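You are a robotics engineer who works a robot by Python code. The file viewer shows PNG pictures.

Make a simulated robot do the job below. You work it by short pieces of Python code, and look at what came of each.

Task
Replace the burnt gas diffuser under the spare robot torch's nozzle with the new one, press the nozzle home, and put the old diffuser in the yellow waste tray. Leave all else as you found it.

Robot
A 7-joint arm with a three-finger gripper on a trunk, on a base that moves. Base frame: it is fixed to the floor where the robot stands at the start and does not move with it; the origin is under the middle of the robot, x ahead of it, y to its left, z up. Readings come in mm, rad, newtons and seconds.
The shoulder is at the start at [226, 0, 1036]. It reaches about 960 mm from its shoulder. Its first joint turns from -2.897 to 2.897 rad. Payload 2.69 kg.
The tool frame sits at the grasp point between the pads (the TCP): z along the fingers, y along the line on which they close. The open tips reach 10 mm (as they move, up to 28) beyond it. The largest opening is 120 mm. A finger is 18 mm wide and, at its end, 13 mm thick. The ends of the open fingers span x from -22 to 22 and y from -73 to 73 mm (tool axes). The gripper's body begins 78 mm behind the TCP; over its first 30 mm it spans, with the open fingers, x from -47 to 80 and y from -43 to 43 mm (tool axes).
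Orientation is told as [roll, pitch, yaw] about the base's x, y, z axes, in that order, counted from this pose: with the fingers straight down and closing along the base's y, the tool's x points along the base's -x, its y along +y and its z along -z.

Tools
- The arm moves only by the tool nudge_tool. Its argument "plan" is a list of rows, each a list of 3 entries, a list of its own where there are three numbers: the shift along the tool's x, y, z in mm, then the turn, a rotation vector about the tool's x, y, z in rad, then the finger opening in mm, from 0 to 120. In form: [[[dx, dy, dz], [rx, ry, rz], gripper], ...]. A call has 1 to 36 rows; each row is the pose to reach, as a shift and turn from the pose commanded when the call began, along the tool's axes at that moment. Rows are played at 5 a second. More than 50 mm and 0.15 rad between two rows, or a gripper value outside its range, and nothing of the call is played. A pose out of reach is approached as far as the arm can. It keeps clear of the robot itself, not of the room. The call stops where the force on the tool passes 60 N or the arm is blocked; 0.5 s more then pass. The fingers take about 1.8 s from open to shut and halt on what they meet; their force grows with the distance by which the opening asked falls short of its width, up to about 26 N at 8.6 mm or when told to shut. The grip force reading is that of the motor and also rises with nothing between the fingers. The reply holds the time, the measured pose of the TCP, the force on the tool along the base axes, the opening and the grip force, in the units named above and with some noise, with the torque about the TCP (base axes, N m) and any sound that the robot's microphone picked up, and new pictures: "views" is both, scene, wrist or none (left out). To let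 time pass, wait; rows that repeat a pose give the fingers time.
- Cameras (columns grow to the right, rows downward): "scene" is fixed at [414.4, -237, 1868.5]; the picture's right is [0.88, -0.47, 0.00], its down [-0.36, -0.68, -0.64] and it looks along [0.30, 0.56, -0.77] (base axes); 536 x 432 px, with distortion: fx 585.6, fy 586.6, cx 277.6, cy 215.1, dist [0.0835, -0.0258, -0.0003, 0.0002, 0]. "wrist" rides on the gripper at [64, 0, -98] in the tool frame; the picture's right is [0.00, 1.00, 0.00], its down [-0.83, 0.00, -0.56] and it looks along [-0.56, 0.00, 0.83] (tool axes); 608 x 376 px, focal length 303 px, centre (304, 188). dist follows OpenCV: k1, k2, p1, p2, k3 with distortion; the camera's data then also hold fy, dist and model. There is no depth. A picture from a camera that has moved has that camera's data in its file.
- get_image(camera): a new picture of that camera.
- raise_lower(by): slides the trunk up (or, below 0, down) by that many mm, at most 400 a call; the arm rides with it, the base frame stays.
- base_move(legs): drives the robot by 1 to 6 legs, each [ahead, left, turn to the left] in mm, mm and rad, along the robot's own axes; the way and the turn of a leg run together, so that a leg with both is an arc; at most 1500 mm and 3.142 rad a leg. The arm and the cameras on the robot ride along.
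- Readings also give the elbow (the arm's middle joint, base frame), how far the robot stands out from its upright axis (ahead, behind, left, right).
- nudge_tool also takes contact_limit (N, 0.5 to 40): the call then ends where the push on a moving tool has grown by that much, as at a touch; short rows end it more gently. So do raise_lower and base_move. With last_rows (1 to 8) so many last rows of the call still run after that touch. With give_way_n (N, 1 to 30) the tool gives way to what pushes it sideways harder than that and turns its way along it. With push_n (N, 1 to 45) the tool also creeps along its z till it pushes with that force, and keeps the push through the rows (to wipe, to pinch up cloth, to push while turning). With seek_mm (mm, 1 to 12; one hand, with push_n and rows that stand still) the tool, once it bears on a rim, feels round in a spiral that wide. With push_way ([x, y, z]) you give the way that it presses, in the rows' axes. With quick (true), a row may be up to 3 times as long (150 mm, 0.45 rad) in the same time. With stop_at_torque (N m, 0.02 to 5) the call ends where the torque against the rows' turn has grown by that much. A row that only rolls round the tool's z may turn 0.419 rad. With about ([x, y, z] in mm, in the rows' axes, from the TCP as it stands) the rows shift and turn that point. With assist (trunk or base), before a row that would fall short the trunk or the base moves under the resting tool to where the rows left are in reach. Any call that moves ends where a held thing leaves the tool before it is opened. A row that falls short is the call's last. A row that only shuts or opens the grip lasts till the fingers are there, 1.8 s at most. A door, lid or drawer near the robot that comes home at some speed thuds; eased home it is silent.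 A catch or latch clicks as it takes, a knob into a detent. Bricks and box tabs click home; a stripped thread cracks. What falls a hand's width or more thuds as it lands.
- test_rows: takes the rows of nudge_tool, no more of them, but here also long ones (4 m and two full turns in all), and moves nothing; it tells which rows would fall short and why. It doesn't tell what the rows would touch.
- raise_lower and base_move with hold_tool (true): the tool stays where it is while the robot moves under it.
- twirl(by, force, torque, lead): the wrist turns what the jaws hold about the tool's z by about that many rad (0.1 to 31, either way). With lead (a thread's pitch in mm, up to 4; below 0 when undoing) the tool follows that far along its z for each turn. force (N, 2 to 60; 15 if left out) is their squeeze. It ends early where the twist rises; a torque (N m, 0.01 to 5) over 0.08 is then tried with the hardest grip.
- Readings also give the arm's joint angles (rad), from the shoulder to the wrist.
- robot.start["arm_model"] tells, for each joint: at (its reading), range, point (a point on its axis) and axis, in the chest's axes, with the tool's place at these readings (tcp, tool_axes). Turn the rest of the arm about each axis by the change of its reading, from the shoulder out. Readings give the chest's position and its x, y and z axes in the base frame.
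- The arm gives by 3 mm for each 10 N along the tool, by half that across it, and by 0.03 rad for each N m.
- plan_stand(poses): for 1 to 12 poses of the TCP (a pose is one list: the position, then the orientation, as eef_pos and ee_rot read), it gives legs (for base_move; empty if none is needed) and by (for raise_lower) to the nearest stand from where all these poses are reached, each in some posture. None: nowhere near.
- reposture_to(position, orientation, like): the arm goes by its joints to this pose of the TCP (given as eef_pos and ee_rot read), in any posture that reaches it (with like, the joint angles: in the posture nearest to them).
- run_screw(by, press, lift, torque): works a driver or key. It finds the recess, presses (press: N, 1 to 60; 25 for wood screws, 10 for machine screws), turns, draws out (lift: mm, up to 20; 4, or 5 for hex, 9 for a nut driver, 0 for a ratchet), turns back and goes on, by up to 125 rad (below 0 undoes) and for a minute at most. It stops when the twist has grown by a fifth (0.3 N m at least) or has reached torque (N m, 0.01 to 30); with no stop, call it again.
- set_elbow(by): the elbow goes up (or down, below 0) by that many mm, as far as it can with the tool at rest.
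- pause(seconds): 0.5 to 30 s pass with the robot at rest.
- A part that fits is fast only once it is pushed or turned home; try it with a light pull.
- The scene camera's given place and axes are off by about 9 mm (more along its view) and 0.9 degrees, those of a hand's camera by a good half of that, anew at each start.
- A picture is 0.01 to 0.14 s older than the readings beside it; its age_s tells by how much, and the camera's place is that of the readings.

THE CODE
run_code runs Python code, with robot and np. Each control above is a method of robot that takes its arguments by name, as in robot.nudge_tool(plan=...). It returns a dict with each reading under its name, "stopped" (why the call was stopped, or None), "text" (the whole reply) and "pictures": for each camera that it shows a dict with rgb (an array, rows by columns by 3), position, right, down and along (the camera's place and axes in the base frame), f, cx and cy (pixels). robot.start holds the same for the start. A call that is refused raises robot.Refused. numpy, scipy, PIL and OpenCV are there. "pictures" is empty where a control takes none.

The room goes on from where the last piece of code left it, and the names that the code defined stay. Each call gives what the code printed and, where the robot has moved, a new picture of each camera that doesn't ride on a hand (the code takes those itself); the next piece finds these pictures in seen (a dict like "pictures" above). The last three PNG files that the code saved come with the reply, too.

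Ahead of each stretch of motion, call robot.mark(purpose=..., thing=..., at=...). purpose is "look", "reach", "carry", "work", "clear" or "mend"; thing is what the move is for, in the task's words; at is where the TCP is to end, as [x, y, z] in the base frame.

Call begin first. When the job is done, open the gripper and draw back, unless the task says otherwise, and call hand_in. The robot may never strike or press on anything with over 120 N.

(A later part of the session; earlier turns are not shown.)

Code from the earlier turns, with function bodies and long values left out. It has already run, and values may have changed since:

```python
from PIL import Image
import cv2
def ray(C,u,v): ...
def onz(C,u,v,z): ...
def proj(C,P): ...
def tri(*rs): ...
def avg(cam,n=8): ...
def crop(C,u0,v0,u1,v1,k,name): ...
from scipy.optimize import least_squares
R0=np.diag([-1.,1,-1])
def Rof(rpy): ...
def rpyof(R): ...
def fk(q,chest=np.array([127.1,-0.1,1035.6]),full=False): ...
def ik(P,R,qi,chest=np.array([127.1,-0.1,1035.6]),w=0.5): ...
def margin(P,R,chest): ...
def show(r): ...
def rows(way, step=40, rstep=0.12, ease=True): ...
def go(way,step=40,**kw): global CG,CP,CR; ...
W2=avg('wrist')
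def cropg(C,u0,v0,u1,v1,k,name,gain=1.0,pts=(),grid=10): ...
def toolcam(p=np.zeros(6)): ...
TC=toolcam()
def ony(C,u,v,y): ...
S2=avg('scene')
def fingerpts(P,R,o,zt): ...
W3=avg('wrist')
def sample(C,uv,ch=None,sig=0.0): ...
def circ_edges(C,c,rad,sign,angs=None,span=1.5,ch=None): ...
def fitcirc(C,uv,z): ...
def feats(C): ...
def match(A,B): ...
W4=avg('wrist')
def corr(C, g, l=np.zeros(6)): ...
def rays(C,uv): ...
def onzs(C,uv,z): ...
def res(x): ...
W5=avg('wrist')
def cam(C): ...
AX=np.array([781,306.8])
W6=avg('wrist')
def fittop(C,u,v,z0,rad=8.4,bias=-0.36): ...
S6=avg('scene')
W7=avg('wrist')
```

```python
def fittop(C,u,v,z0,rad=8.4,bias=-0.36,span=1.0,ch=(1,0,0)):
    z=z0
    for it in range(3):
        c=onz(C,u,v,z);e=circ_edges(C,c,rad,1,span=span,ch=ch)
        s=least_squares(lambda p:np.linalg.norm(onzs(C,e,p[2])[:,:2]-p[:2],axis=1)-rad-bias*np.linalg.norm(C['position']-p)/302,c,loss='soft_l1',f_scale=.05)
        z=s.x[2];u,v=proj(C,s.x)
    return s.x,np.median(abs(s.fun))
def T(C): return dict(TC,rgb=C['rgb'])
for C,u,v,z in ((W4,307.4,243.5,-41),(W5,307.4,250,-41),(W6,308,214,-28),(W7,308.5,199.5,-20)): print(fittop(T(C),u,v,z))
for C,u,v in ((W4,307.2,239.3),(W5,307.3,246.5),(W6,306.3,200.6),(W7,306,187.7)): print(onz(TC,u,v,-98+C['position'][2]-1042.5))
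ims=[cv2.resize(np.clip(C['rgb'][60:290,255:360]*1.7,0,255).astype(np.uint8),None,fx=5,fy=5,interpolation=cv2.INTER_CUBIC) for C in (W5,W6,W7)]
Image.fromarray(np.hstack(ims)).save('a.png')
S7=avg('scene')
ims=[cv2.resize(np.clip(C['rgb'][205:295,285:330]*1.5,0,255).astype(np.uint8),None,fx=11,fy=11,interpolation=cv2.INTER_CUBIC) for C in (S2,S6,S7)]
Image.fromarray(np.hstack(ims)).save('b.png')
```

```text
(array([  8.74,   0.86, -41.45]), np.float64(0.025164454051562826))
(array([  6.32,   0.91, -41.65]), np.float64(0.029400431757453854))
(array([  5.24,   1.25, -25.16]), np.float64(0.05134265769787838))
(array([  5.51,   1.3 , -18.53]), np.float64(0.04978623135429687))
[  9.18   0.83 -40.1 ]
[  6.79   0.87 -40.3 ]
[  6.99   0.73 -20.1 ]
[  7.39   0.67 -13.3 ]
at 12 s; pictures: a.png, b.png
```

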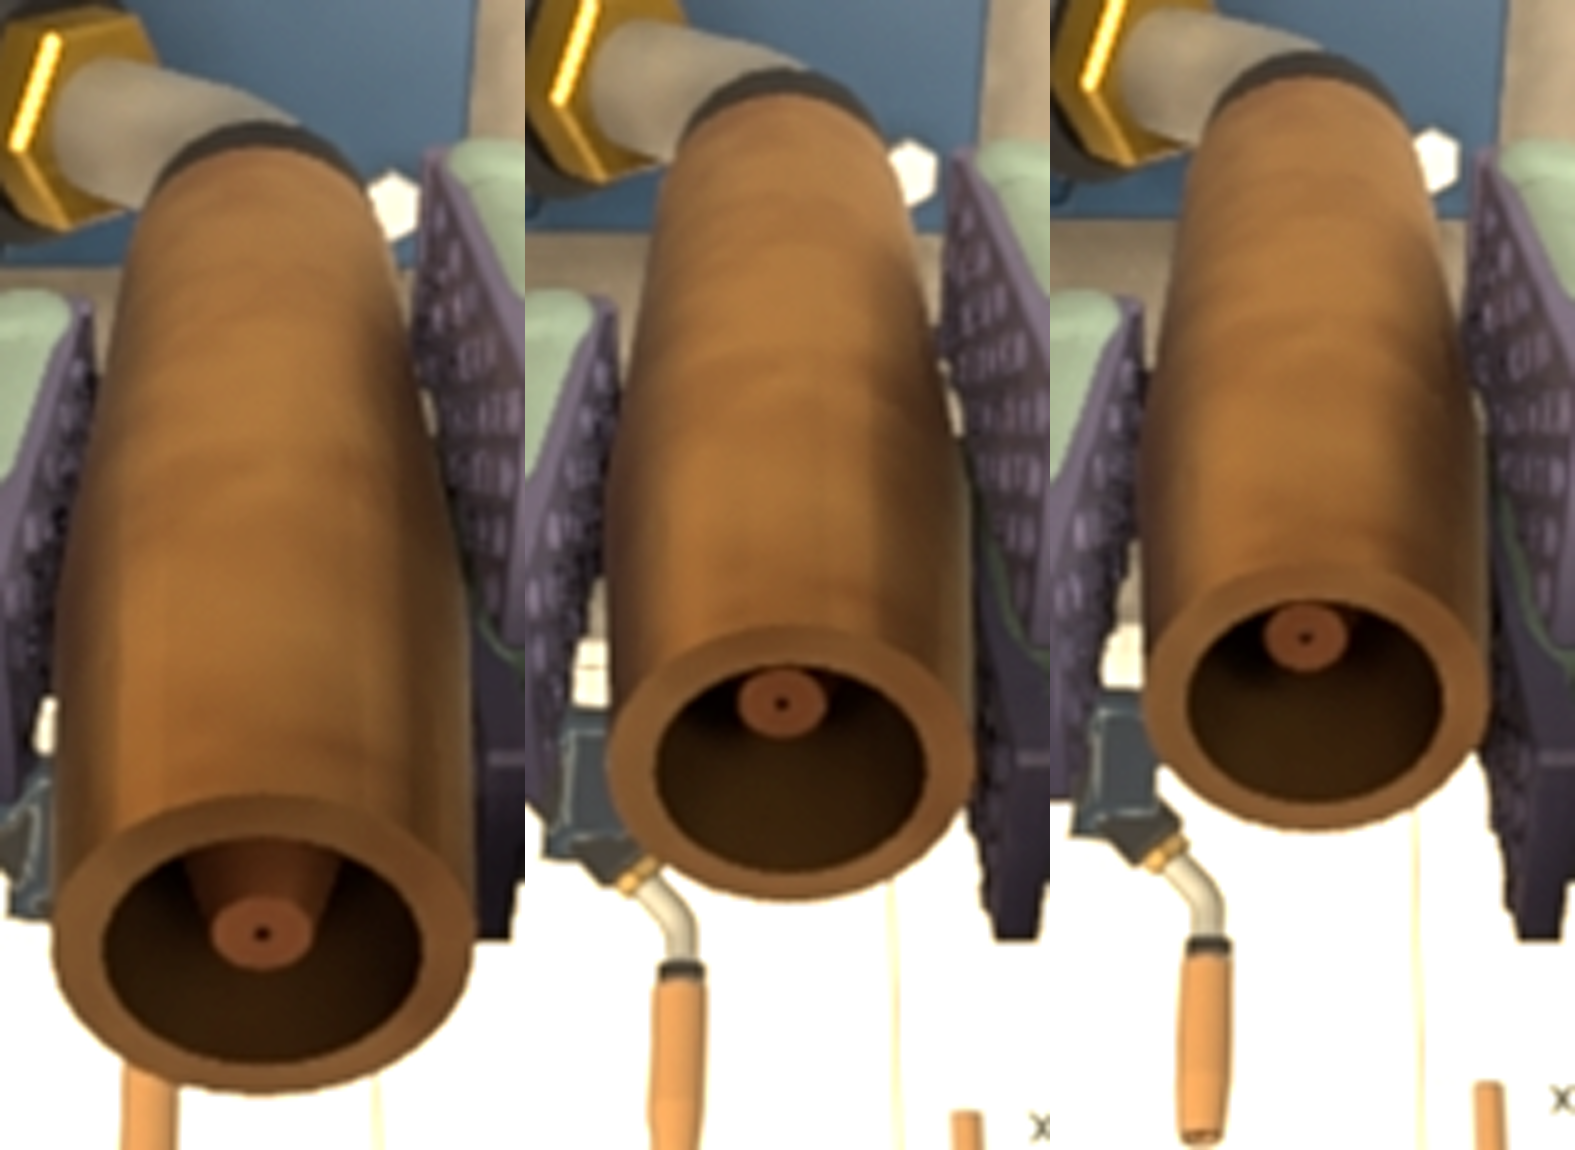

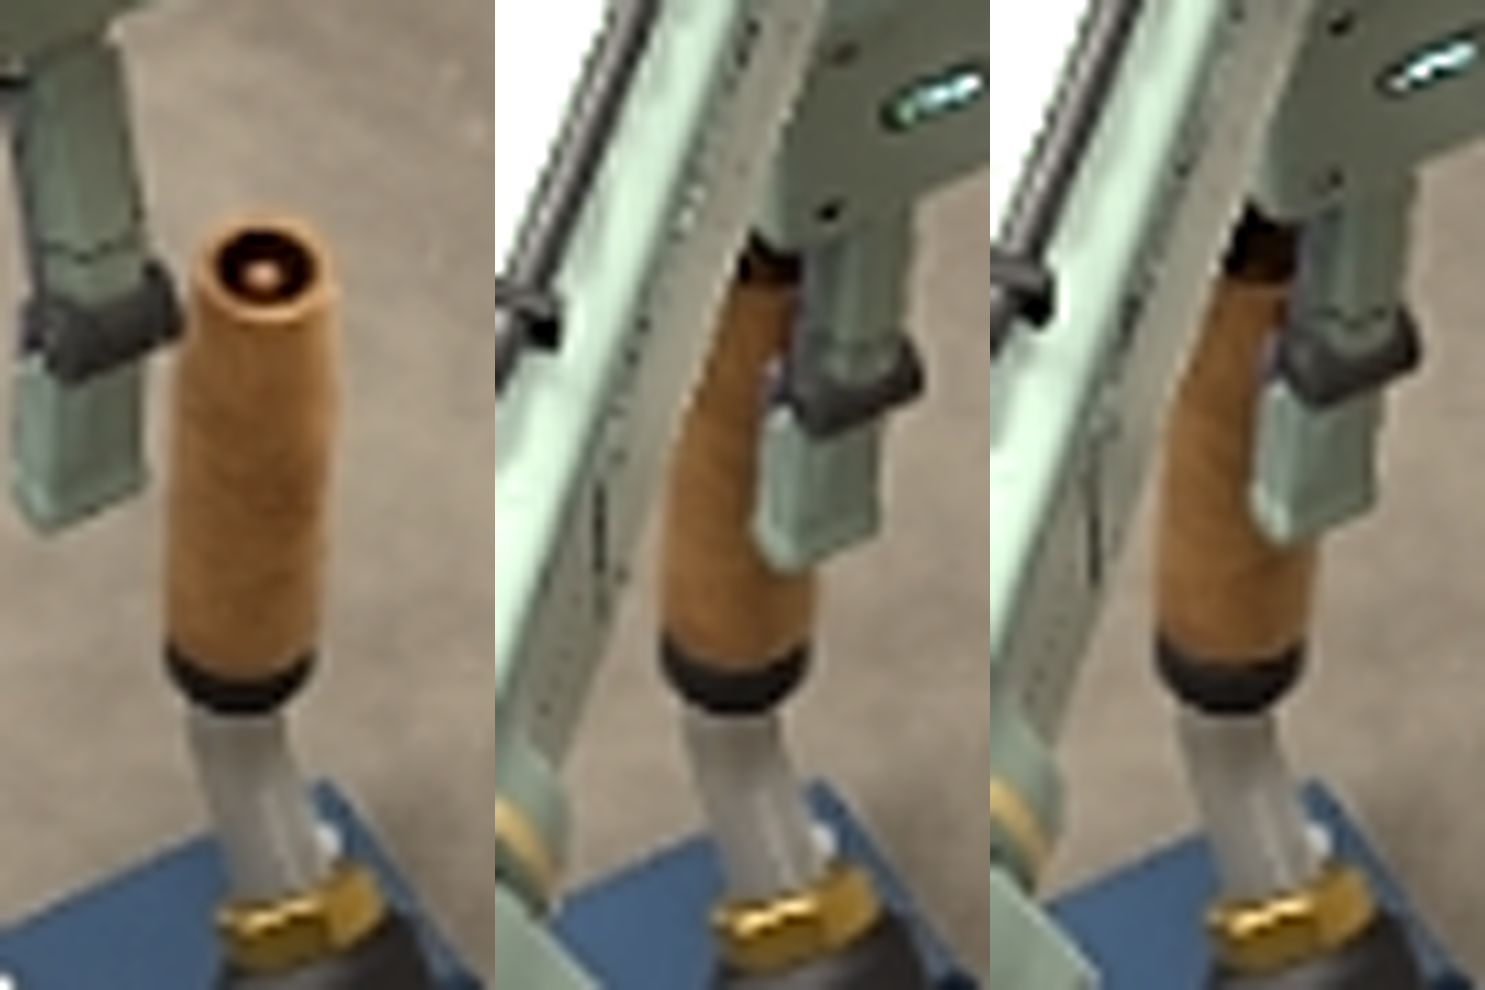

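```python
AX=np.array([779.6,306.2])
Rz=lambda a:Rof([0,0,a])
r=go([([*AX,1029],R0,0),([*AX,1029],Rz(.08),0),([*AX,1029.5],Rz(.16),0),([*AX,1030],Rz(.24),0),([*AX,1030],Rz(.24),0),([*AX,1030],Rz(.24),0)])
def look(u,v,z,name='w.png'):
    C=avg('wrist');crop(C,0,0,608,376,2,name);cam(C);print('top',fittop(T(C),u,v,z));return C
W8=look(308.5,199.5,-19)
```

```text
{'stopped': None, 'time_s': 13.6, 'eef_pos': [779.0, 306.7, 1032.8], 'ee_rot': [-0.001, -0.003, 0.241], 'contact_force': [1.4, -1.5, -4.4], 'moment': [-0.08, -0.07, 0.03], 'width': 27.7, 'grasp_force': 25.8, 'joint angles': [1.171, 1.943, -1.232, 1.826, 2.021, -1.778, 0.527]}
  > mean force: [0.73, 0.09, -4.5]
  > joints allow a turn about the tool's z of: [1.047, -3.491]
{'position': array([ 717.1,  292. , 1130.7]), 'right': array([-241.6,  970.3,   -2. ]), 'along': array([ 543.4,  133.6, -828.7])}
top (array([  7.15,   1.06, -18.8 ]), np.float64(0.0160688806992777))
at 14 s; pictures: scene, w.png
```

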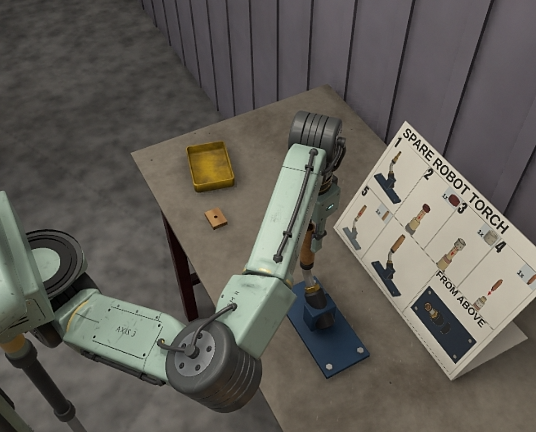

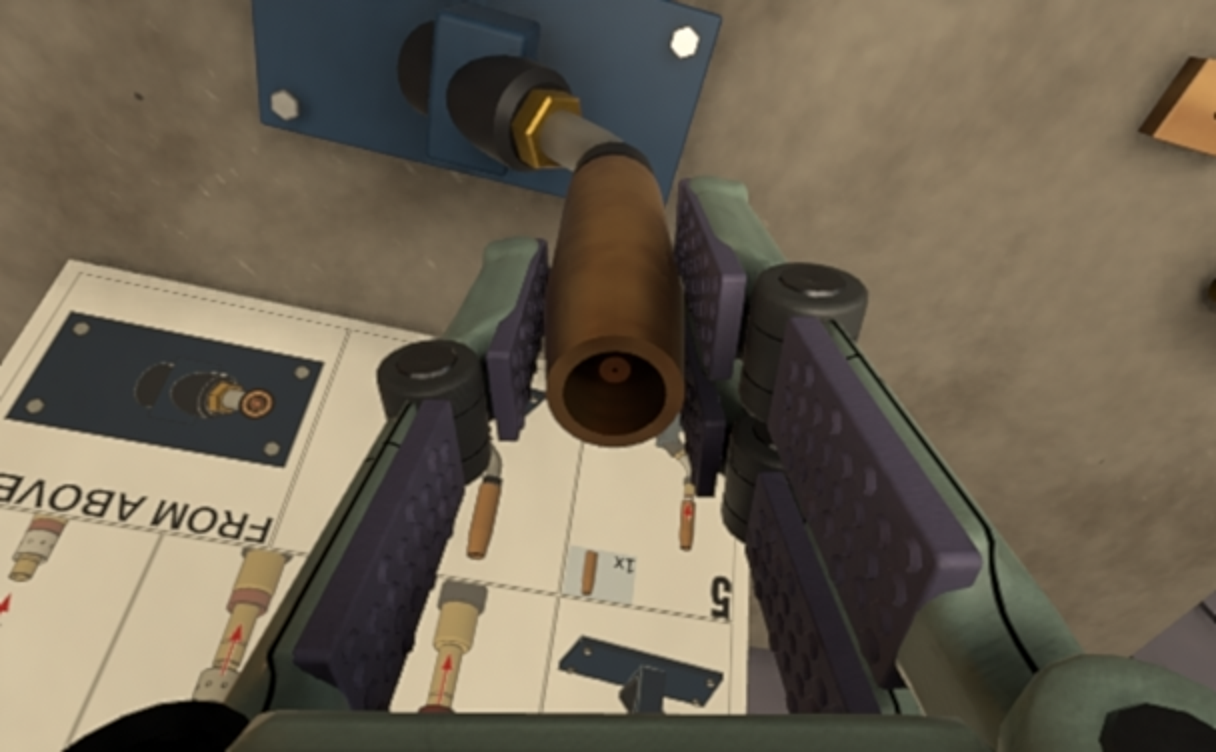

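```python
print(onz(TC,307.3,185,-98+1130.7-1042.5))
AX=np.array([780.2,306.3])
r=go([([*AX,1044],R0,0,2),([*AX,1044],R0,0),([*AX,1044],R0,0)],contact_limit=12)
W9=look(307.7,196,-19)
```

```text
[ 6.18  1.15 -9.8 ]
{'stopped': None, 'time_s': 15.8, 'eef_pos': [781.4, 307.5, 1044.2], 'ee_rot': [0.003, 0.001, -0.001], 'contact_force': [0.4, -0.6, -1.9], 'moment': [-0.03, -0.01, 0.02], 'width': 27.7, 'grasp_force': 26.0, 'joint angles': [1.182, 2.002, -1.25, 1.798, 2.072, -1.756, 0.737]}
  > mean force: [0.11, 0.08, -1.6]
  > joints allow a turn about the tool's z of: [0.698, -3.84]
  > heard: pop
{'position': array([ 714.1,  306.1, 1142.9]), 'right': array([  -2.4, 1000. ,    1.4]), 'along': array([ 555.3,    2.4, -831.7])}
top (array([  7.04,   1.09, -18.76]), np.float64(0.016840956982164063))
at 16 s; pictures: scene, w.png
```

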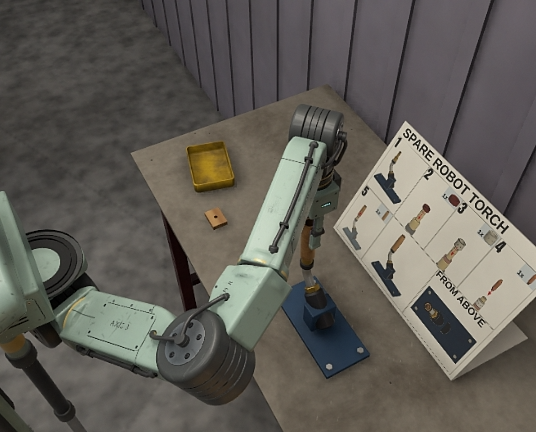

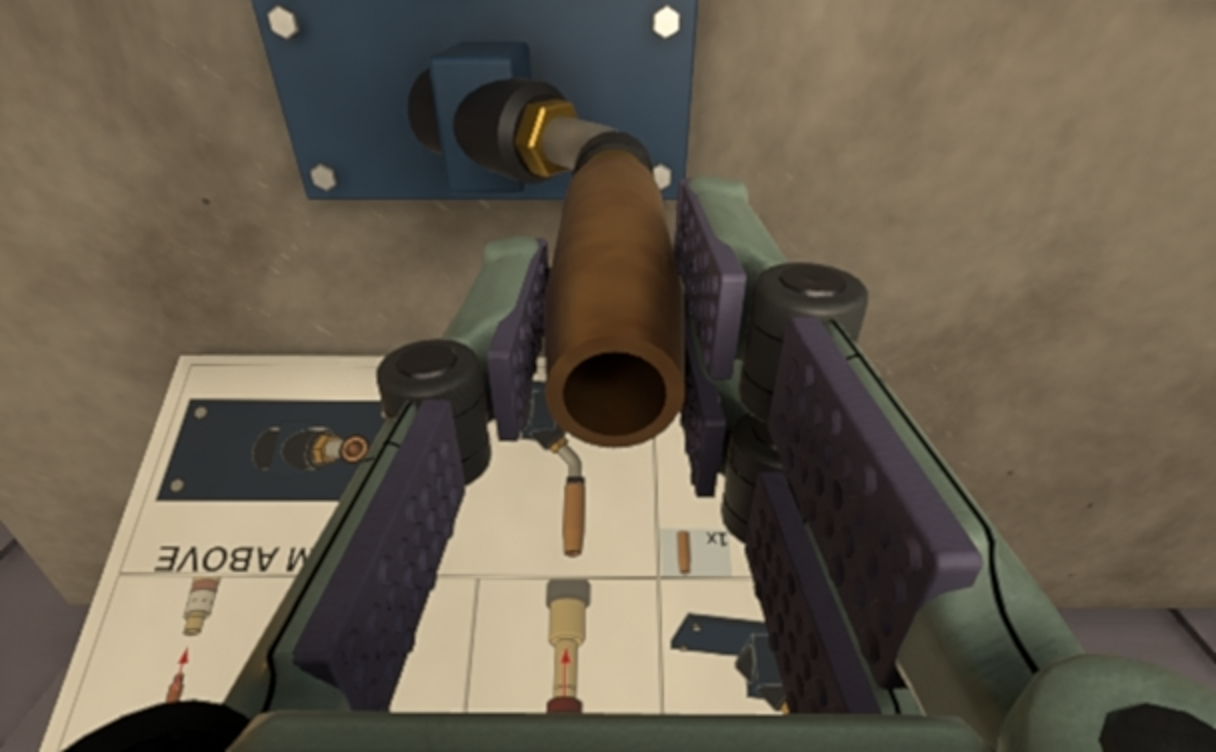

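```python
def onx(C,u,v,x):
    o,d=ray(C,u,v); return o+d*(x-o[0])/d[0]
print(onx(TC,307,60+146/5,6.5+14.2),onx(TC,307,76,7+14.2))
way=[([*AX,1090],R0,0,10),([*AX,1138],R0,0,14)]
t=robot.test_rows(plan=rows(way)[0]);print(t['text'])
```

```text
[20.7   1.5  55.64] [21.2   1.7  80.12]
every row is in reach
at 16 s; pictures: scene
```

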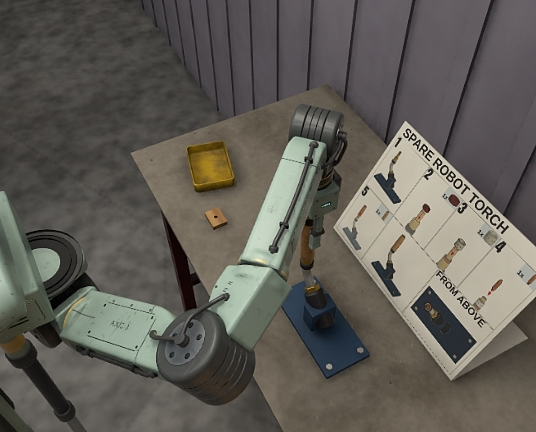

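```python
robot.mark(purpose='work',thing='nozzle (pull it off the torch)',at=[780,307,1138])
r=go([([*AX,1074],R0,0,7),([*AX,1138],R0,0,13)])
W10=look(307.7,196,-19)
S10=avg('scene');cropg(S10,275,170,345,300,8,'a.png',1.4)
```

```text
{'stopped': None, 'time_s': 18.2, 'eef_pos': [779.2, 307.7, 1138.7], 'ee_rot': [0.003, 0.001, -0.001], 'contact_force': [-0.3, 0.1, -2.3], 'moment': [0.03, 0.01, 0.01], 'width': 27.7, 'grasp_force': 25.8, 'joint angles': [1.133, 2.11, -1.15, 1.587, 2.157, -1.918, 0.681]}
  > joints allow a turn about the tool's z of: [2.269, -3.665]
{'position': array([ 713.8,  306.6, 1236.8]), 'right': array([  -2.8, 1000. ,    0.6]), 'along': array([ 554. ,    2.1, -832.5])}
top (array([  7.39,   1.1 , -19.23]), np.float64(0.01781681697444694))
at 18 s; pictures: scene, w.png, a.png
```

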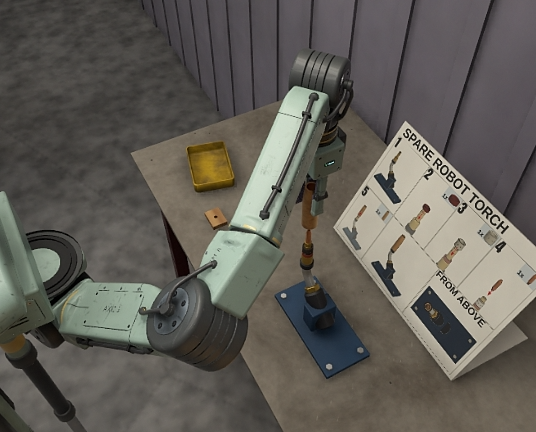

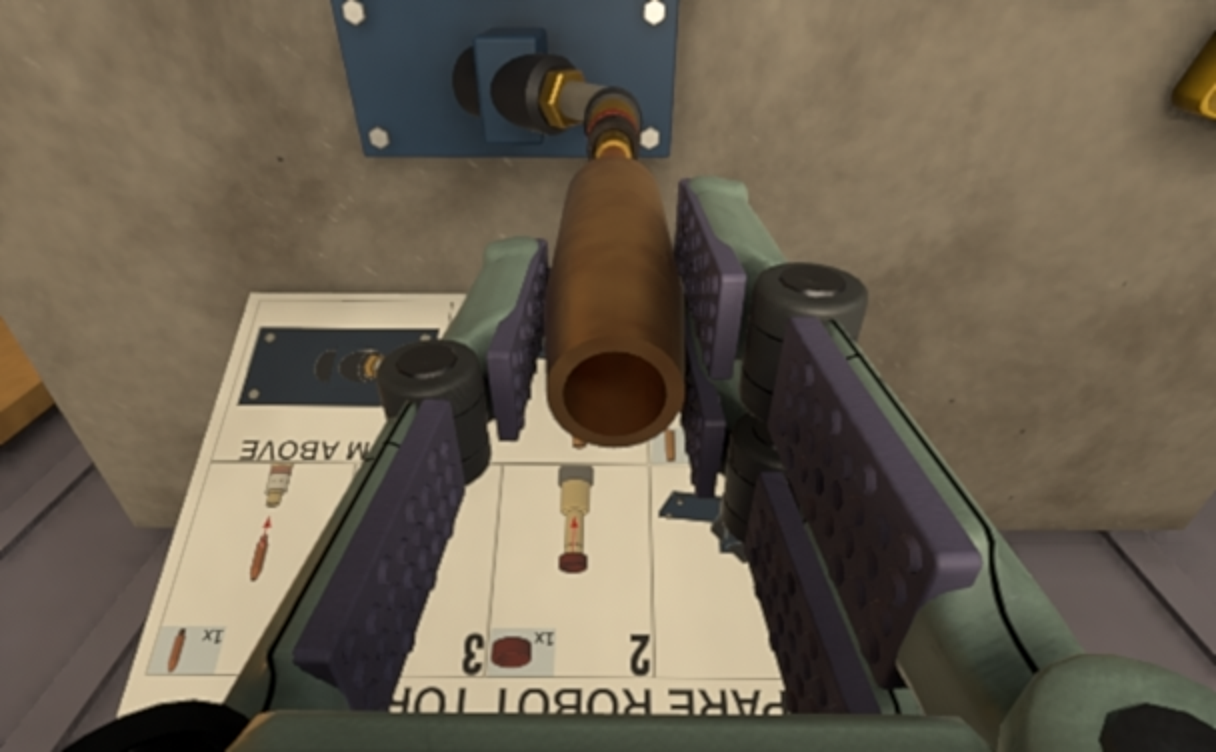

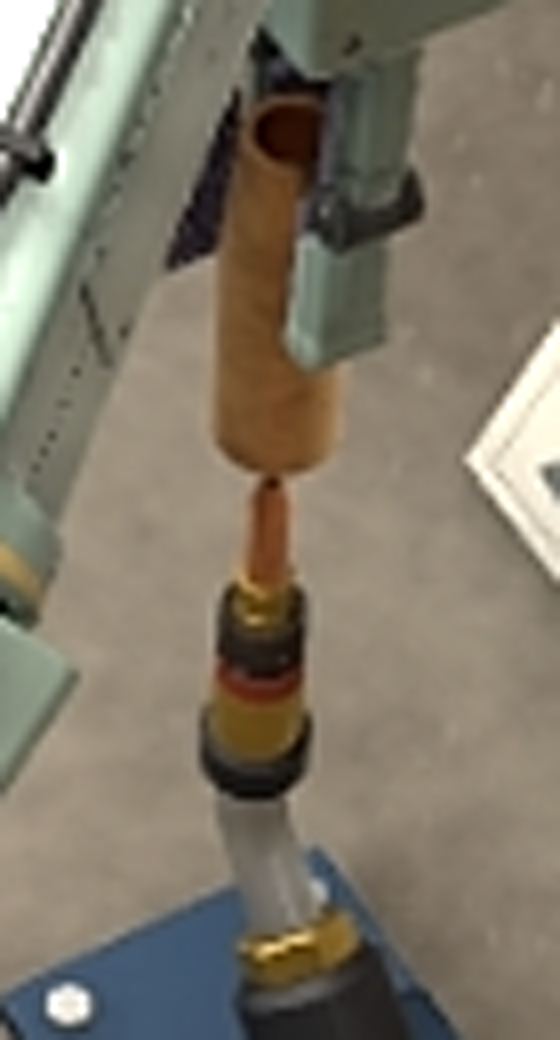

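```python
NZ=np.array([770,460.])
robot.mark(purpose='carry',thing='nozzle (stand it on the table)',at=[770,460,879])
r=go([([779,325,1139],R0,0,20),([776,380,1130],R0,0,30),([772,430,1090],R0,0,35),([*NZ,1020],R0,0,40),([*NZ,920],R0,0,35),([*NZ,892],R0,0,14)])
W11=look(307.7,196,-19)
r=go([([*NZ,872],R0,0,1.5)],contact_limit=3)
W12=look(307.7,196,-19)
S12=avg('scene');cropg(S12,240,170,345,300,8,'a.png',1.4)
```

```text
{'stopped': None, 'time_s': 21.0, 'eef_pos': [768.4, 460.6, 892.7], 'ee_rot': [0.003, 0.001, -0.001], 'contact_force': [-0.1, -0.4, -1.7], 'moment': [0.02, 0.02, 0.02], 'width': 27.7, 'grasp_force': 25.5, 'joint angles': [0.859, 1.831, -1.482, 2.028, 1.843, -1.532, 1.176]}
  > joints allow a turn about the tool's z of: [1.92, -4.189]
{'position': array([703.9, 459.5, 990.8]), 'right': array([  -1.8, 1000. ,    1.6]), 'along': array([ 555.9,    2.3, -831.3])}
top (array([  7.22,   1.11, -18.99]), np.float64(0.017202619643149397))
{'stopped': "stopped in row 13: the force on the tool changed by as much as was asked; the commanded pose now lies on the row's line, as far along as the tool got", 'time_s': 24.1, 'eef_pos': [769.3, 460.3, 877.3], 'ee_rot': [0.003, 0.001, -0.001], 'contact_force': [0.8, 0.1, -1.1], 'moment': [-0.02, 0.0, 0.04], 'width': 27.7, 'grasp_force': 26.0, 'joint angles': [0.855, 1.81, -1.508, 2.037, 1.812, -1.518, 1.185]}
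  > joints allow a turn about the tool's z of: [1.92, -4.189]
  > stopped in row 13: the force on the tool changed by as much as was asked; the commanded pose now lies on the row's line, as far along as the tool got
{'position': array([703.8, 459.9, 974.8]), 'right': array([  -2.4, 1000. ,    1.2]), 'along': array([ 555.5,    2.3, -831.5])}
top (array([  6.93,   1.12, -18.74]), np.float64(0.018953935960825063))
at 24 s; pictures: scene, w.png, a.png
```

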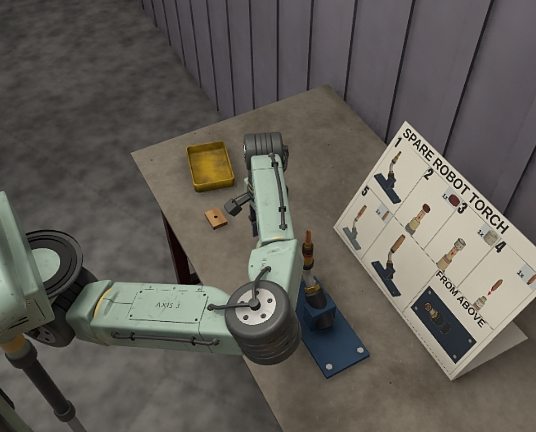

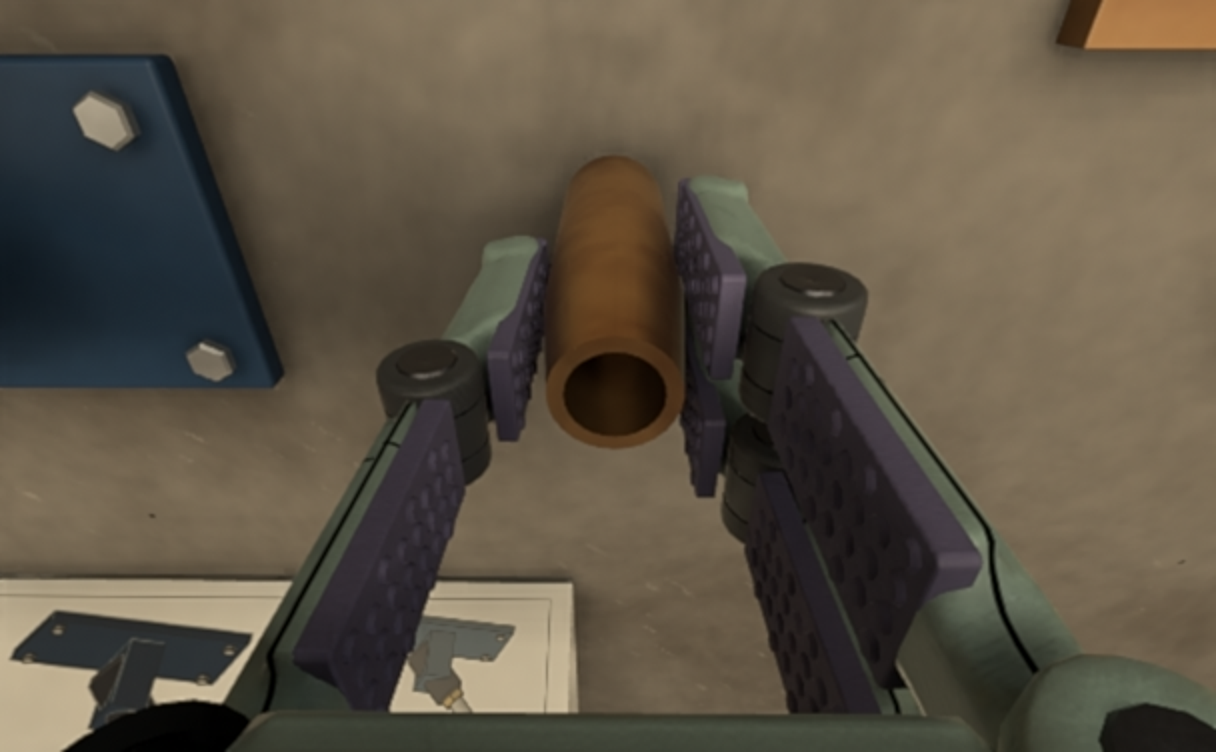

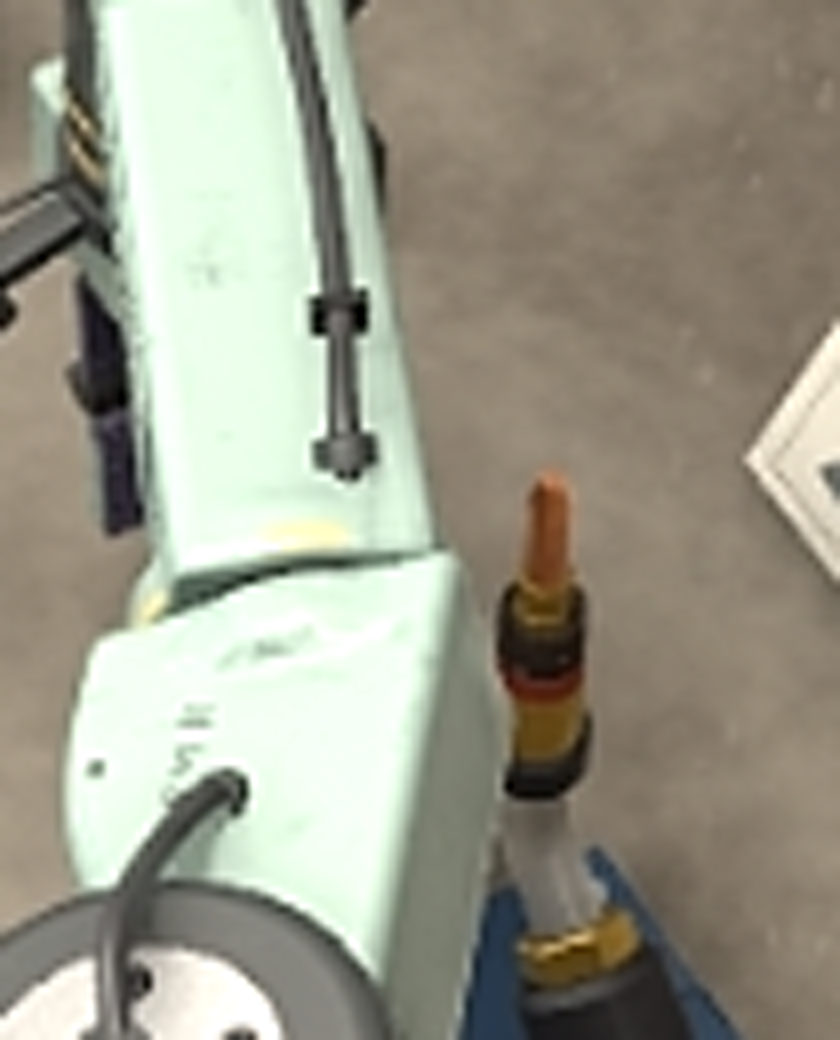

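```python
CP=np.array([*NZ,876.4]);CR=R0.copy()
robot.mark(purpose='clear',thing='nozzle',at=[770,460,950])
r=go([([*NZ,875.9],R0,0),([*NZ,875.9],R0,44),([*NZ,875.9],R0,44),([*NZ,890],R0,44),([*NZ,950],R0,44,30)])
W13=look(307,110,55,'a.png')
robot.mark(purpose='reach',thing='burnt gas diffuser',at=[780,307,1005])
r=go([([768,450,1030],R0,44),([762,410,1075],R0,44),([755,350,1085],R0,44),([750,306.3,1078],R0,44,25)])
W14=avg('wrist');crop(W14,0,0,608,376,2,'w.png');cam(W14);cropg(W14,275,85,340,195,10,'b.png',1.7)
```

```text
{'stopped': None, 'time_s': 26.2, 'eef_pos': [768.4, 460.8, 951.4], 'ee_rot': [0.003, -0.001, -0.001], 'contact_force': [-0.3, -0.6, 0.2], 'moment': [-0.02, 0.04, 0.0], 'width': 44.0, 'grasp_force': 0.2, 'joint angles': [0.862, 1.89, -1.372, 1.974, 1.941, -1.618, 1.154]}
  > joints allow a turn about the tool's z of: [1.92, -4.189]
{'position': array([ 704.7,  459.8, 1050.4]), 'right': array([  -5. , 1000. ,    1.6]), 'along': array([ 556.6,    4.1, -830.8])}
top (array([12.91,  1.62, 51.73]), np.float64(0.5076710161553449))
{'stopped': None, 'time_s': 28.4, 'eef_pos': [749.0, 306.4, 1078.2], 'ee_rot': [0.004, -0.001, -0.001], 'contact_force': [0.2, -1.1, 0.3], 'moment': [0.0, -0.01, 0.0], 'width': 44.0, 'grasp_force': 0.0, 'joint angles': [1.187, 1.92, -1.079, 1.829, 2.065, -1.918, 0.822]}
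  > joints allow a turn about the tool's z of: [0.873, -3.84]
{'position': array([ 684.3,  307.5, 1177.1]), 'right': array([  -4.7, 1000. ,    3.6]), 'along': array([ 556.8,    5.7, -830.7])}
at 28 s; pictures: scene, a.png, w.png, b.png
```

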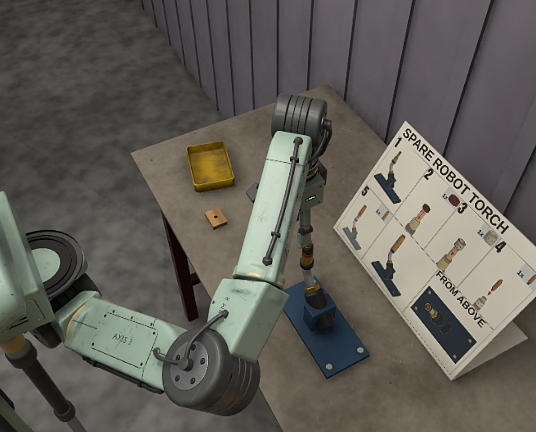

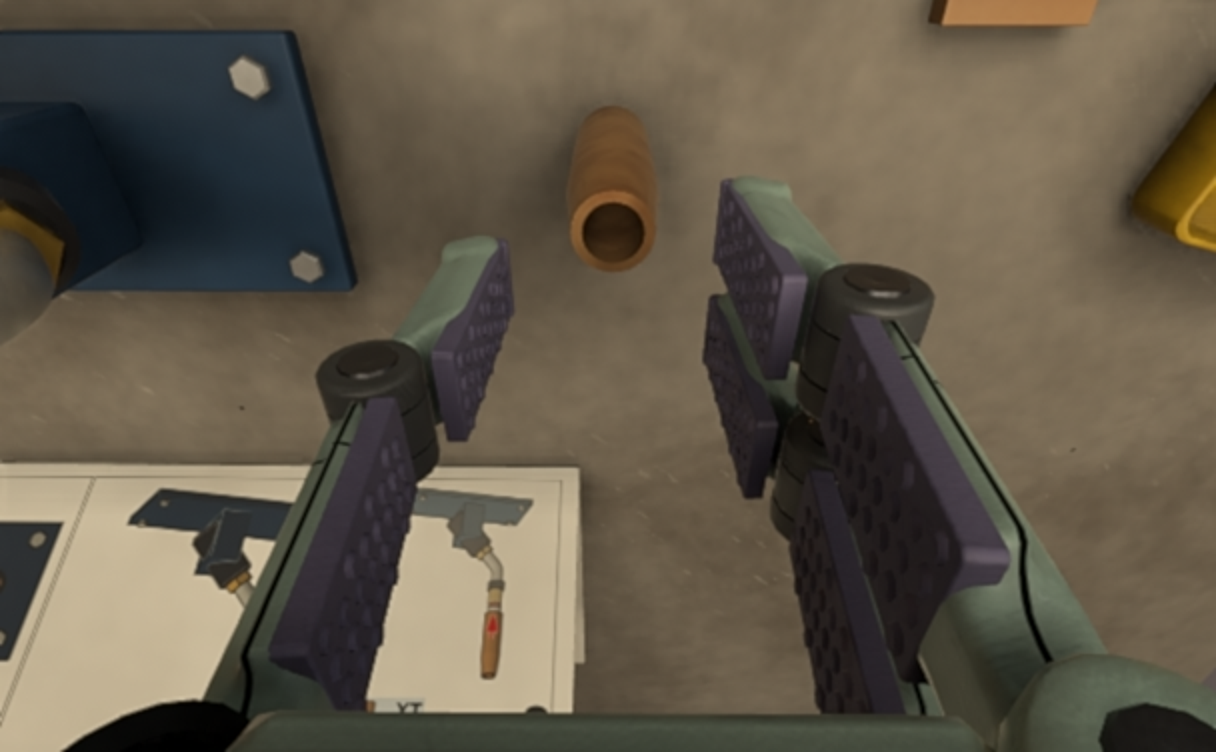

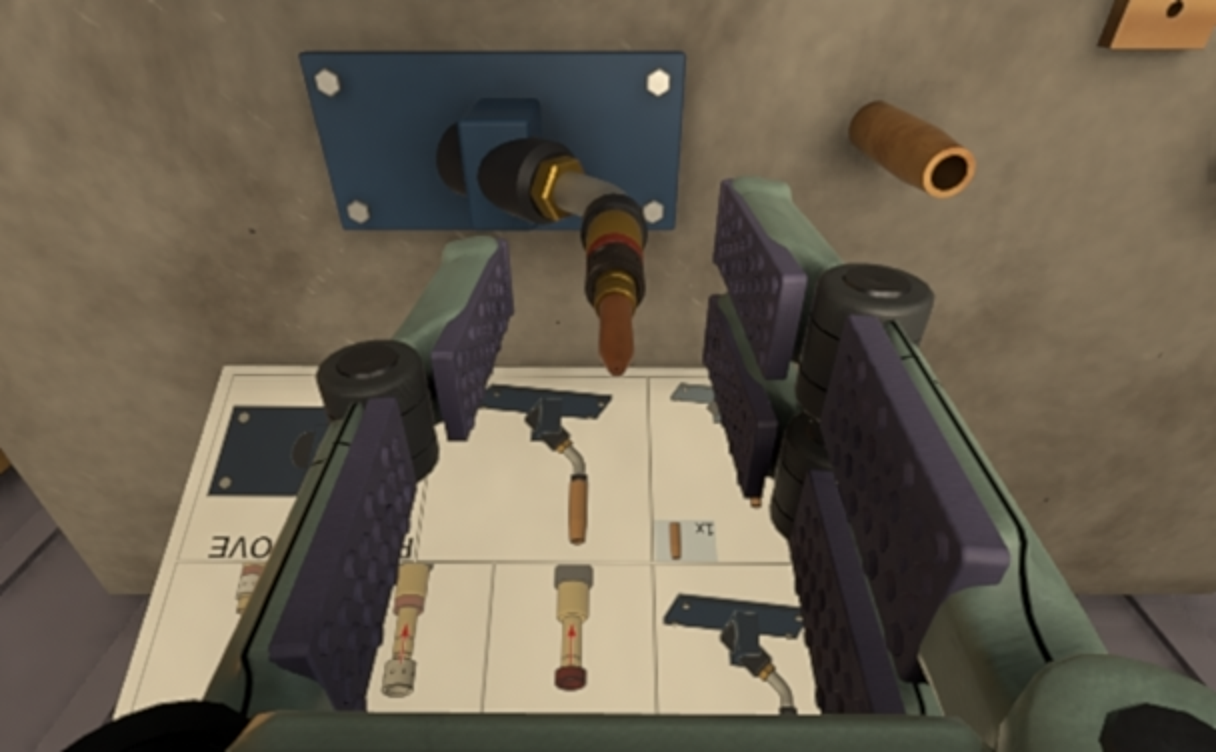

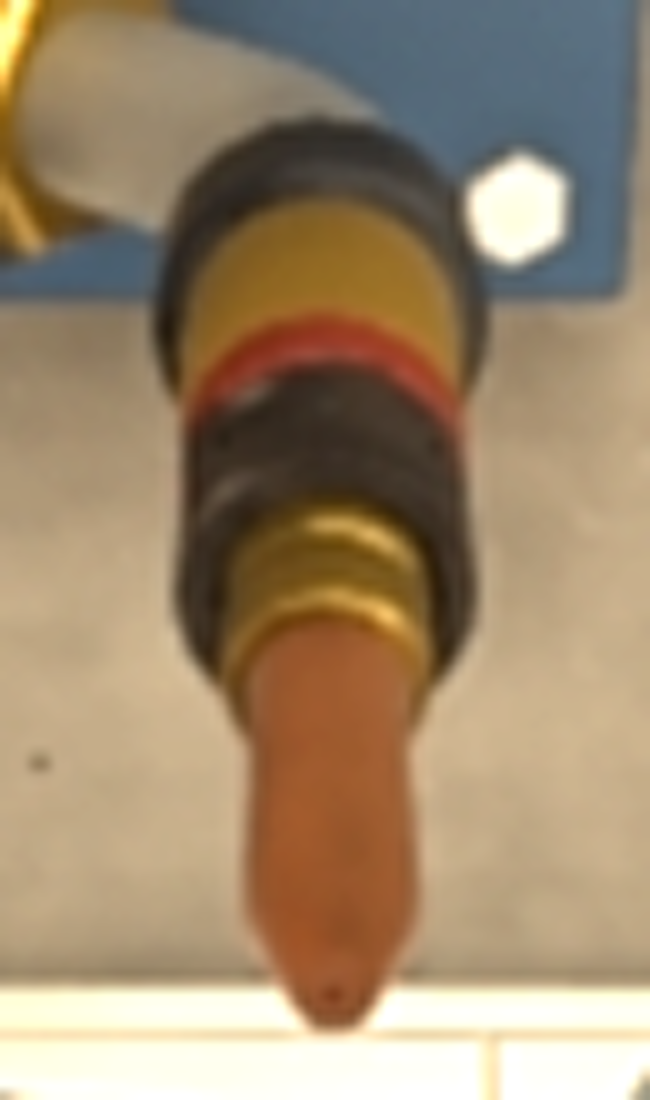

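```python
print('tip',onz(W14,275+33.2,85+99.3,1042.5),tri(ray(W14,308.2,184.3),ray(W5,307.3,246.5),ray(W6,306.3,200.6),ray(W7,306,187.7),ray(W4,307.2,239.3),ray(W3,300.5,158.5)))
for xa in (772.3,773.3):
  print(xa,[(n,round(onx(W14,307.5,85+v/10,xa-rr)[2],1)) for n,v,rr in (('brass bottom',198,10.6),('ring bottom',312,10.2),('diff bottom',364,10.1),('diff top',462,10.1),('post top',592,6.6))])
print(onx(W14,307.5,85+58.5,772.8))
print(fittop(T(W13),306.7,116,56))
# overlay
def ring(c,rad,n=40): 
    a=np.linspace(0,2*np.pi,n,endpoint=False);return np.array(c)+np.c_[rad*np.cos(a),rad*np.sin(a),0*a]
c=onz(W14,308.2,184.3,1042.5)
cropg(W14,275,85,340,195,10,'b.png',2.6,np.vstack([proj(W14,ring([c[0],c[1],z],10.1)) for z in (975,993)]))
```

```text
tip [ 772.15  310.64 1042.5 ] (array([ 773.69,  308.86, 1040.79]), [1.863025293514323, 1.2881671621791424, 0.5486052236492414, 1.2516017209427692, 0.30420134553785644, 0.4552968894362586])
772.3 [('brass bottom', np.float64(945.3)), ('ring bottom', np.float64(968.9)), ('diff bottom', np.float64(978.6)), ('diff top', np.float64(995.4)), ('post top', np.float64(1007.2))]
773.3 [('brass bottom', np.float64(942.3)), ('ring bottom', np.float64(966.2)), ('diff bottom', np.float64(976.0)), ('diff top', np.float64(993.0)), ('post top', np.float64(1005.1))]
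[772.8  310.96 991.29]
(array([ 6.61,  1.39, 54.9 ]), np.float64(0.025802734999985394))
at 28 s; pictures: b.png
```

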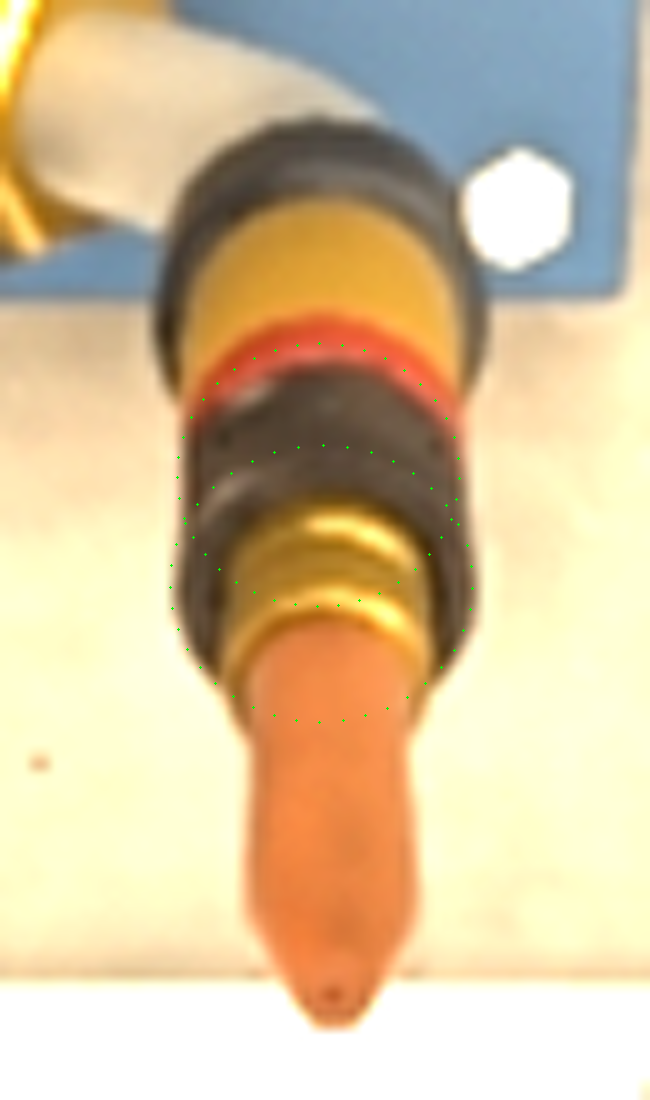

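```python
r=go([([772,306.6,1076],R0,36,22),([780.3,306.6,1060],R0,36,20),([780.3,306.6,1020],R0,36,20),([780.3,306.6,1011],R0,36,9)])
W15=avg('wrist');crop(W15,0,0,608,376,2,'w.png');cam(W15);cropg(W15,245,75,375,240,8,'b.png',1.9)
S15=avg('scene');cropg(S15,285,215,340,290,12,'a.png',1.5)
```

```text
{'stopped': None, 'time_s': 30.1, 'eef_pos': [778.4, 308.4, 1013.5], 'ee_rot': [0.003, 0.001, 0.001], 'contact_force': [-0.5, -0.4, -0.3], 'moment': [-0.03, 0.01, -0.01], 'width': 36.0, 'grasp_force': 0.1, 'joint angles': [1.145, 1.833, -1.204, 1.854, 1.939, -1.833, 0.81]}
  > joints allow a turn about the tool's z of: [1.745, -3.84]
{'position': array([ 715.2,  306.8, 1111.2]), 'right': array([  -4.4, 1000. ,    3.2]), 'along': array([ 555.9,    5.1, -831.2])}
at 30 s; pictures: scene, w.png, b.png, a.png
```

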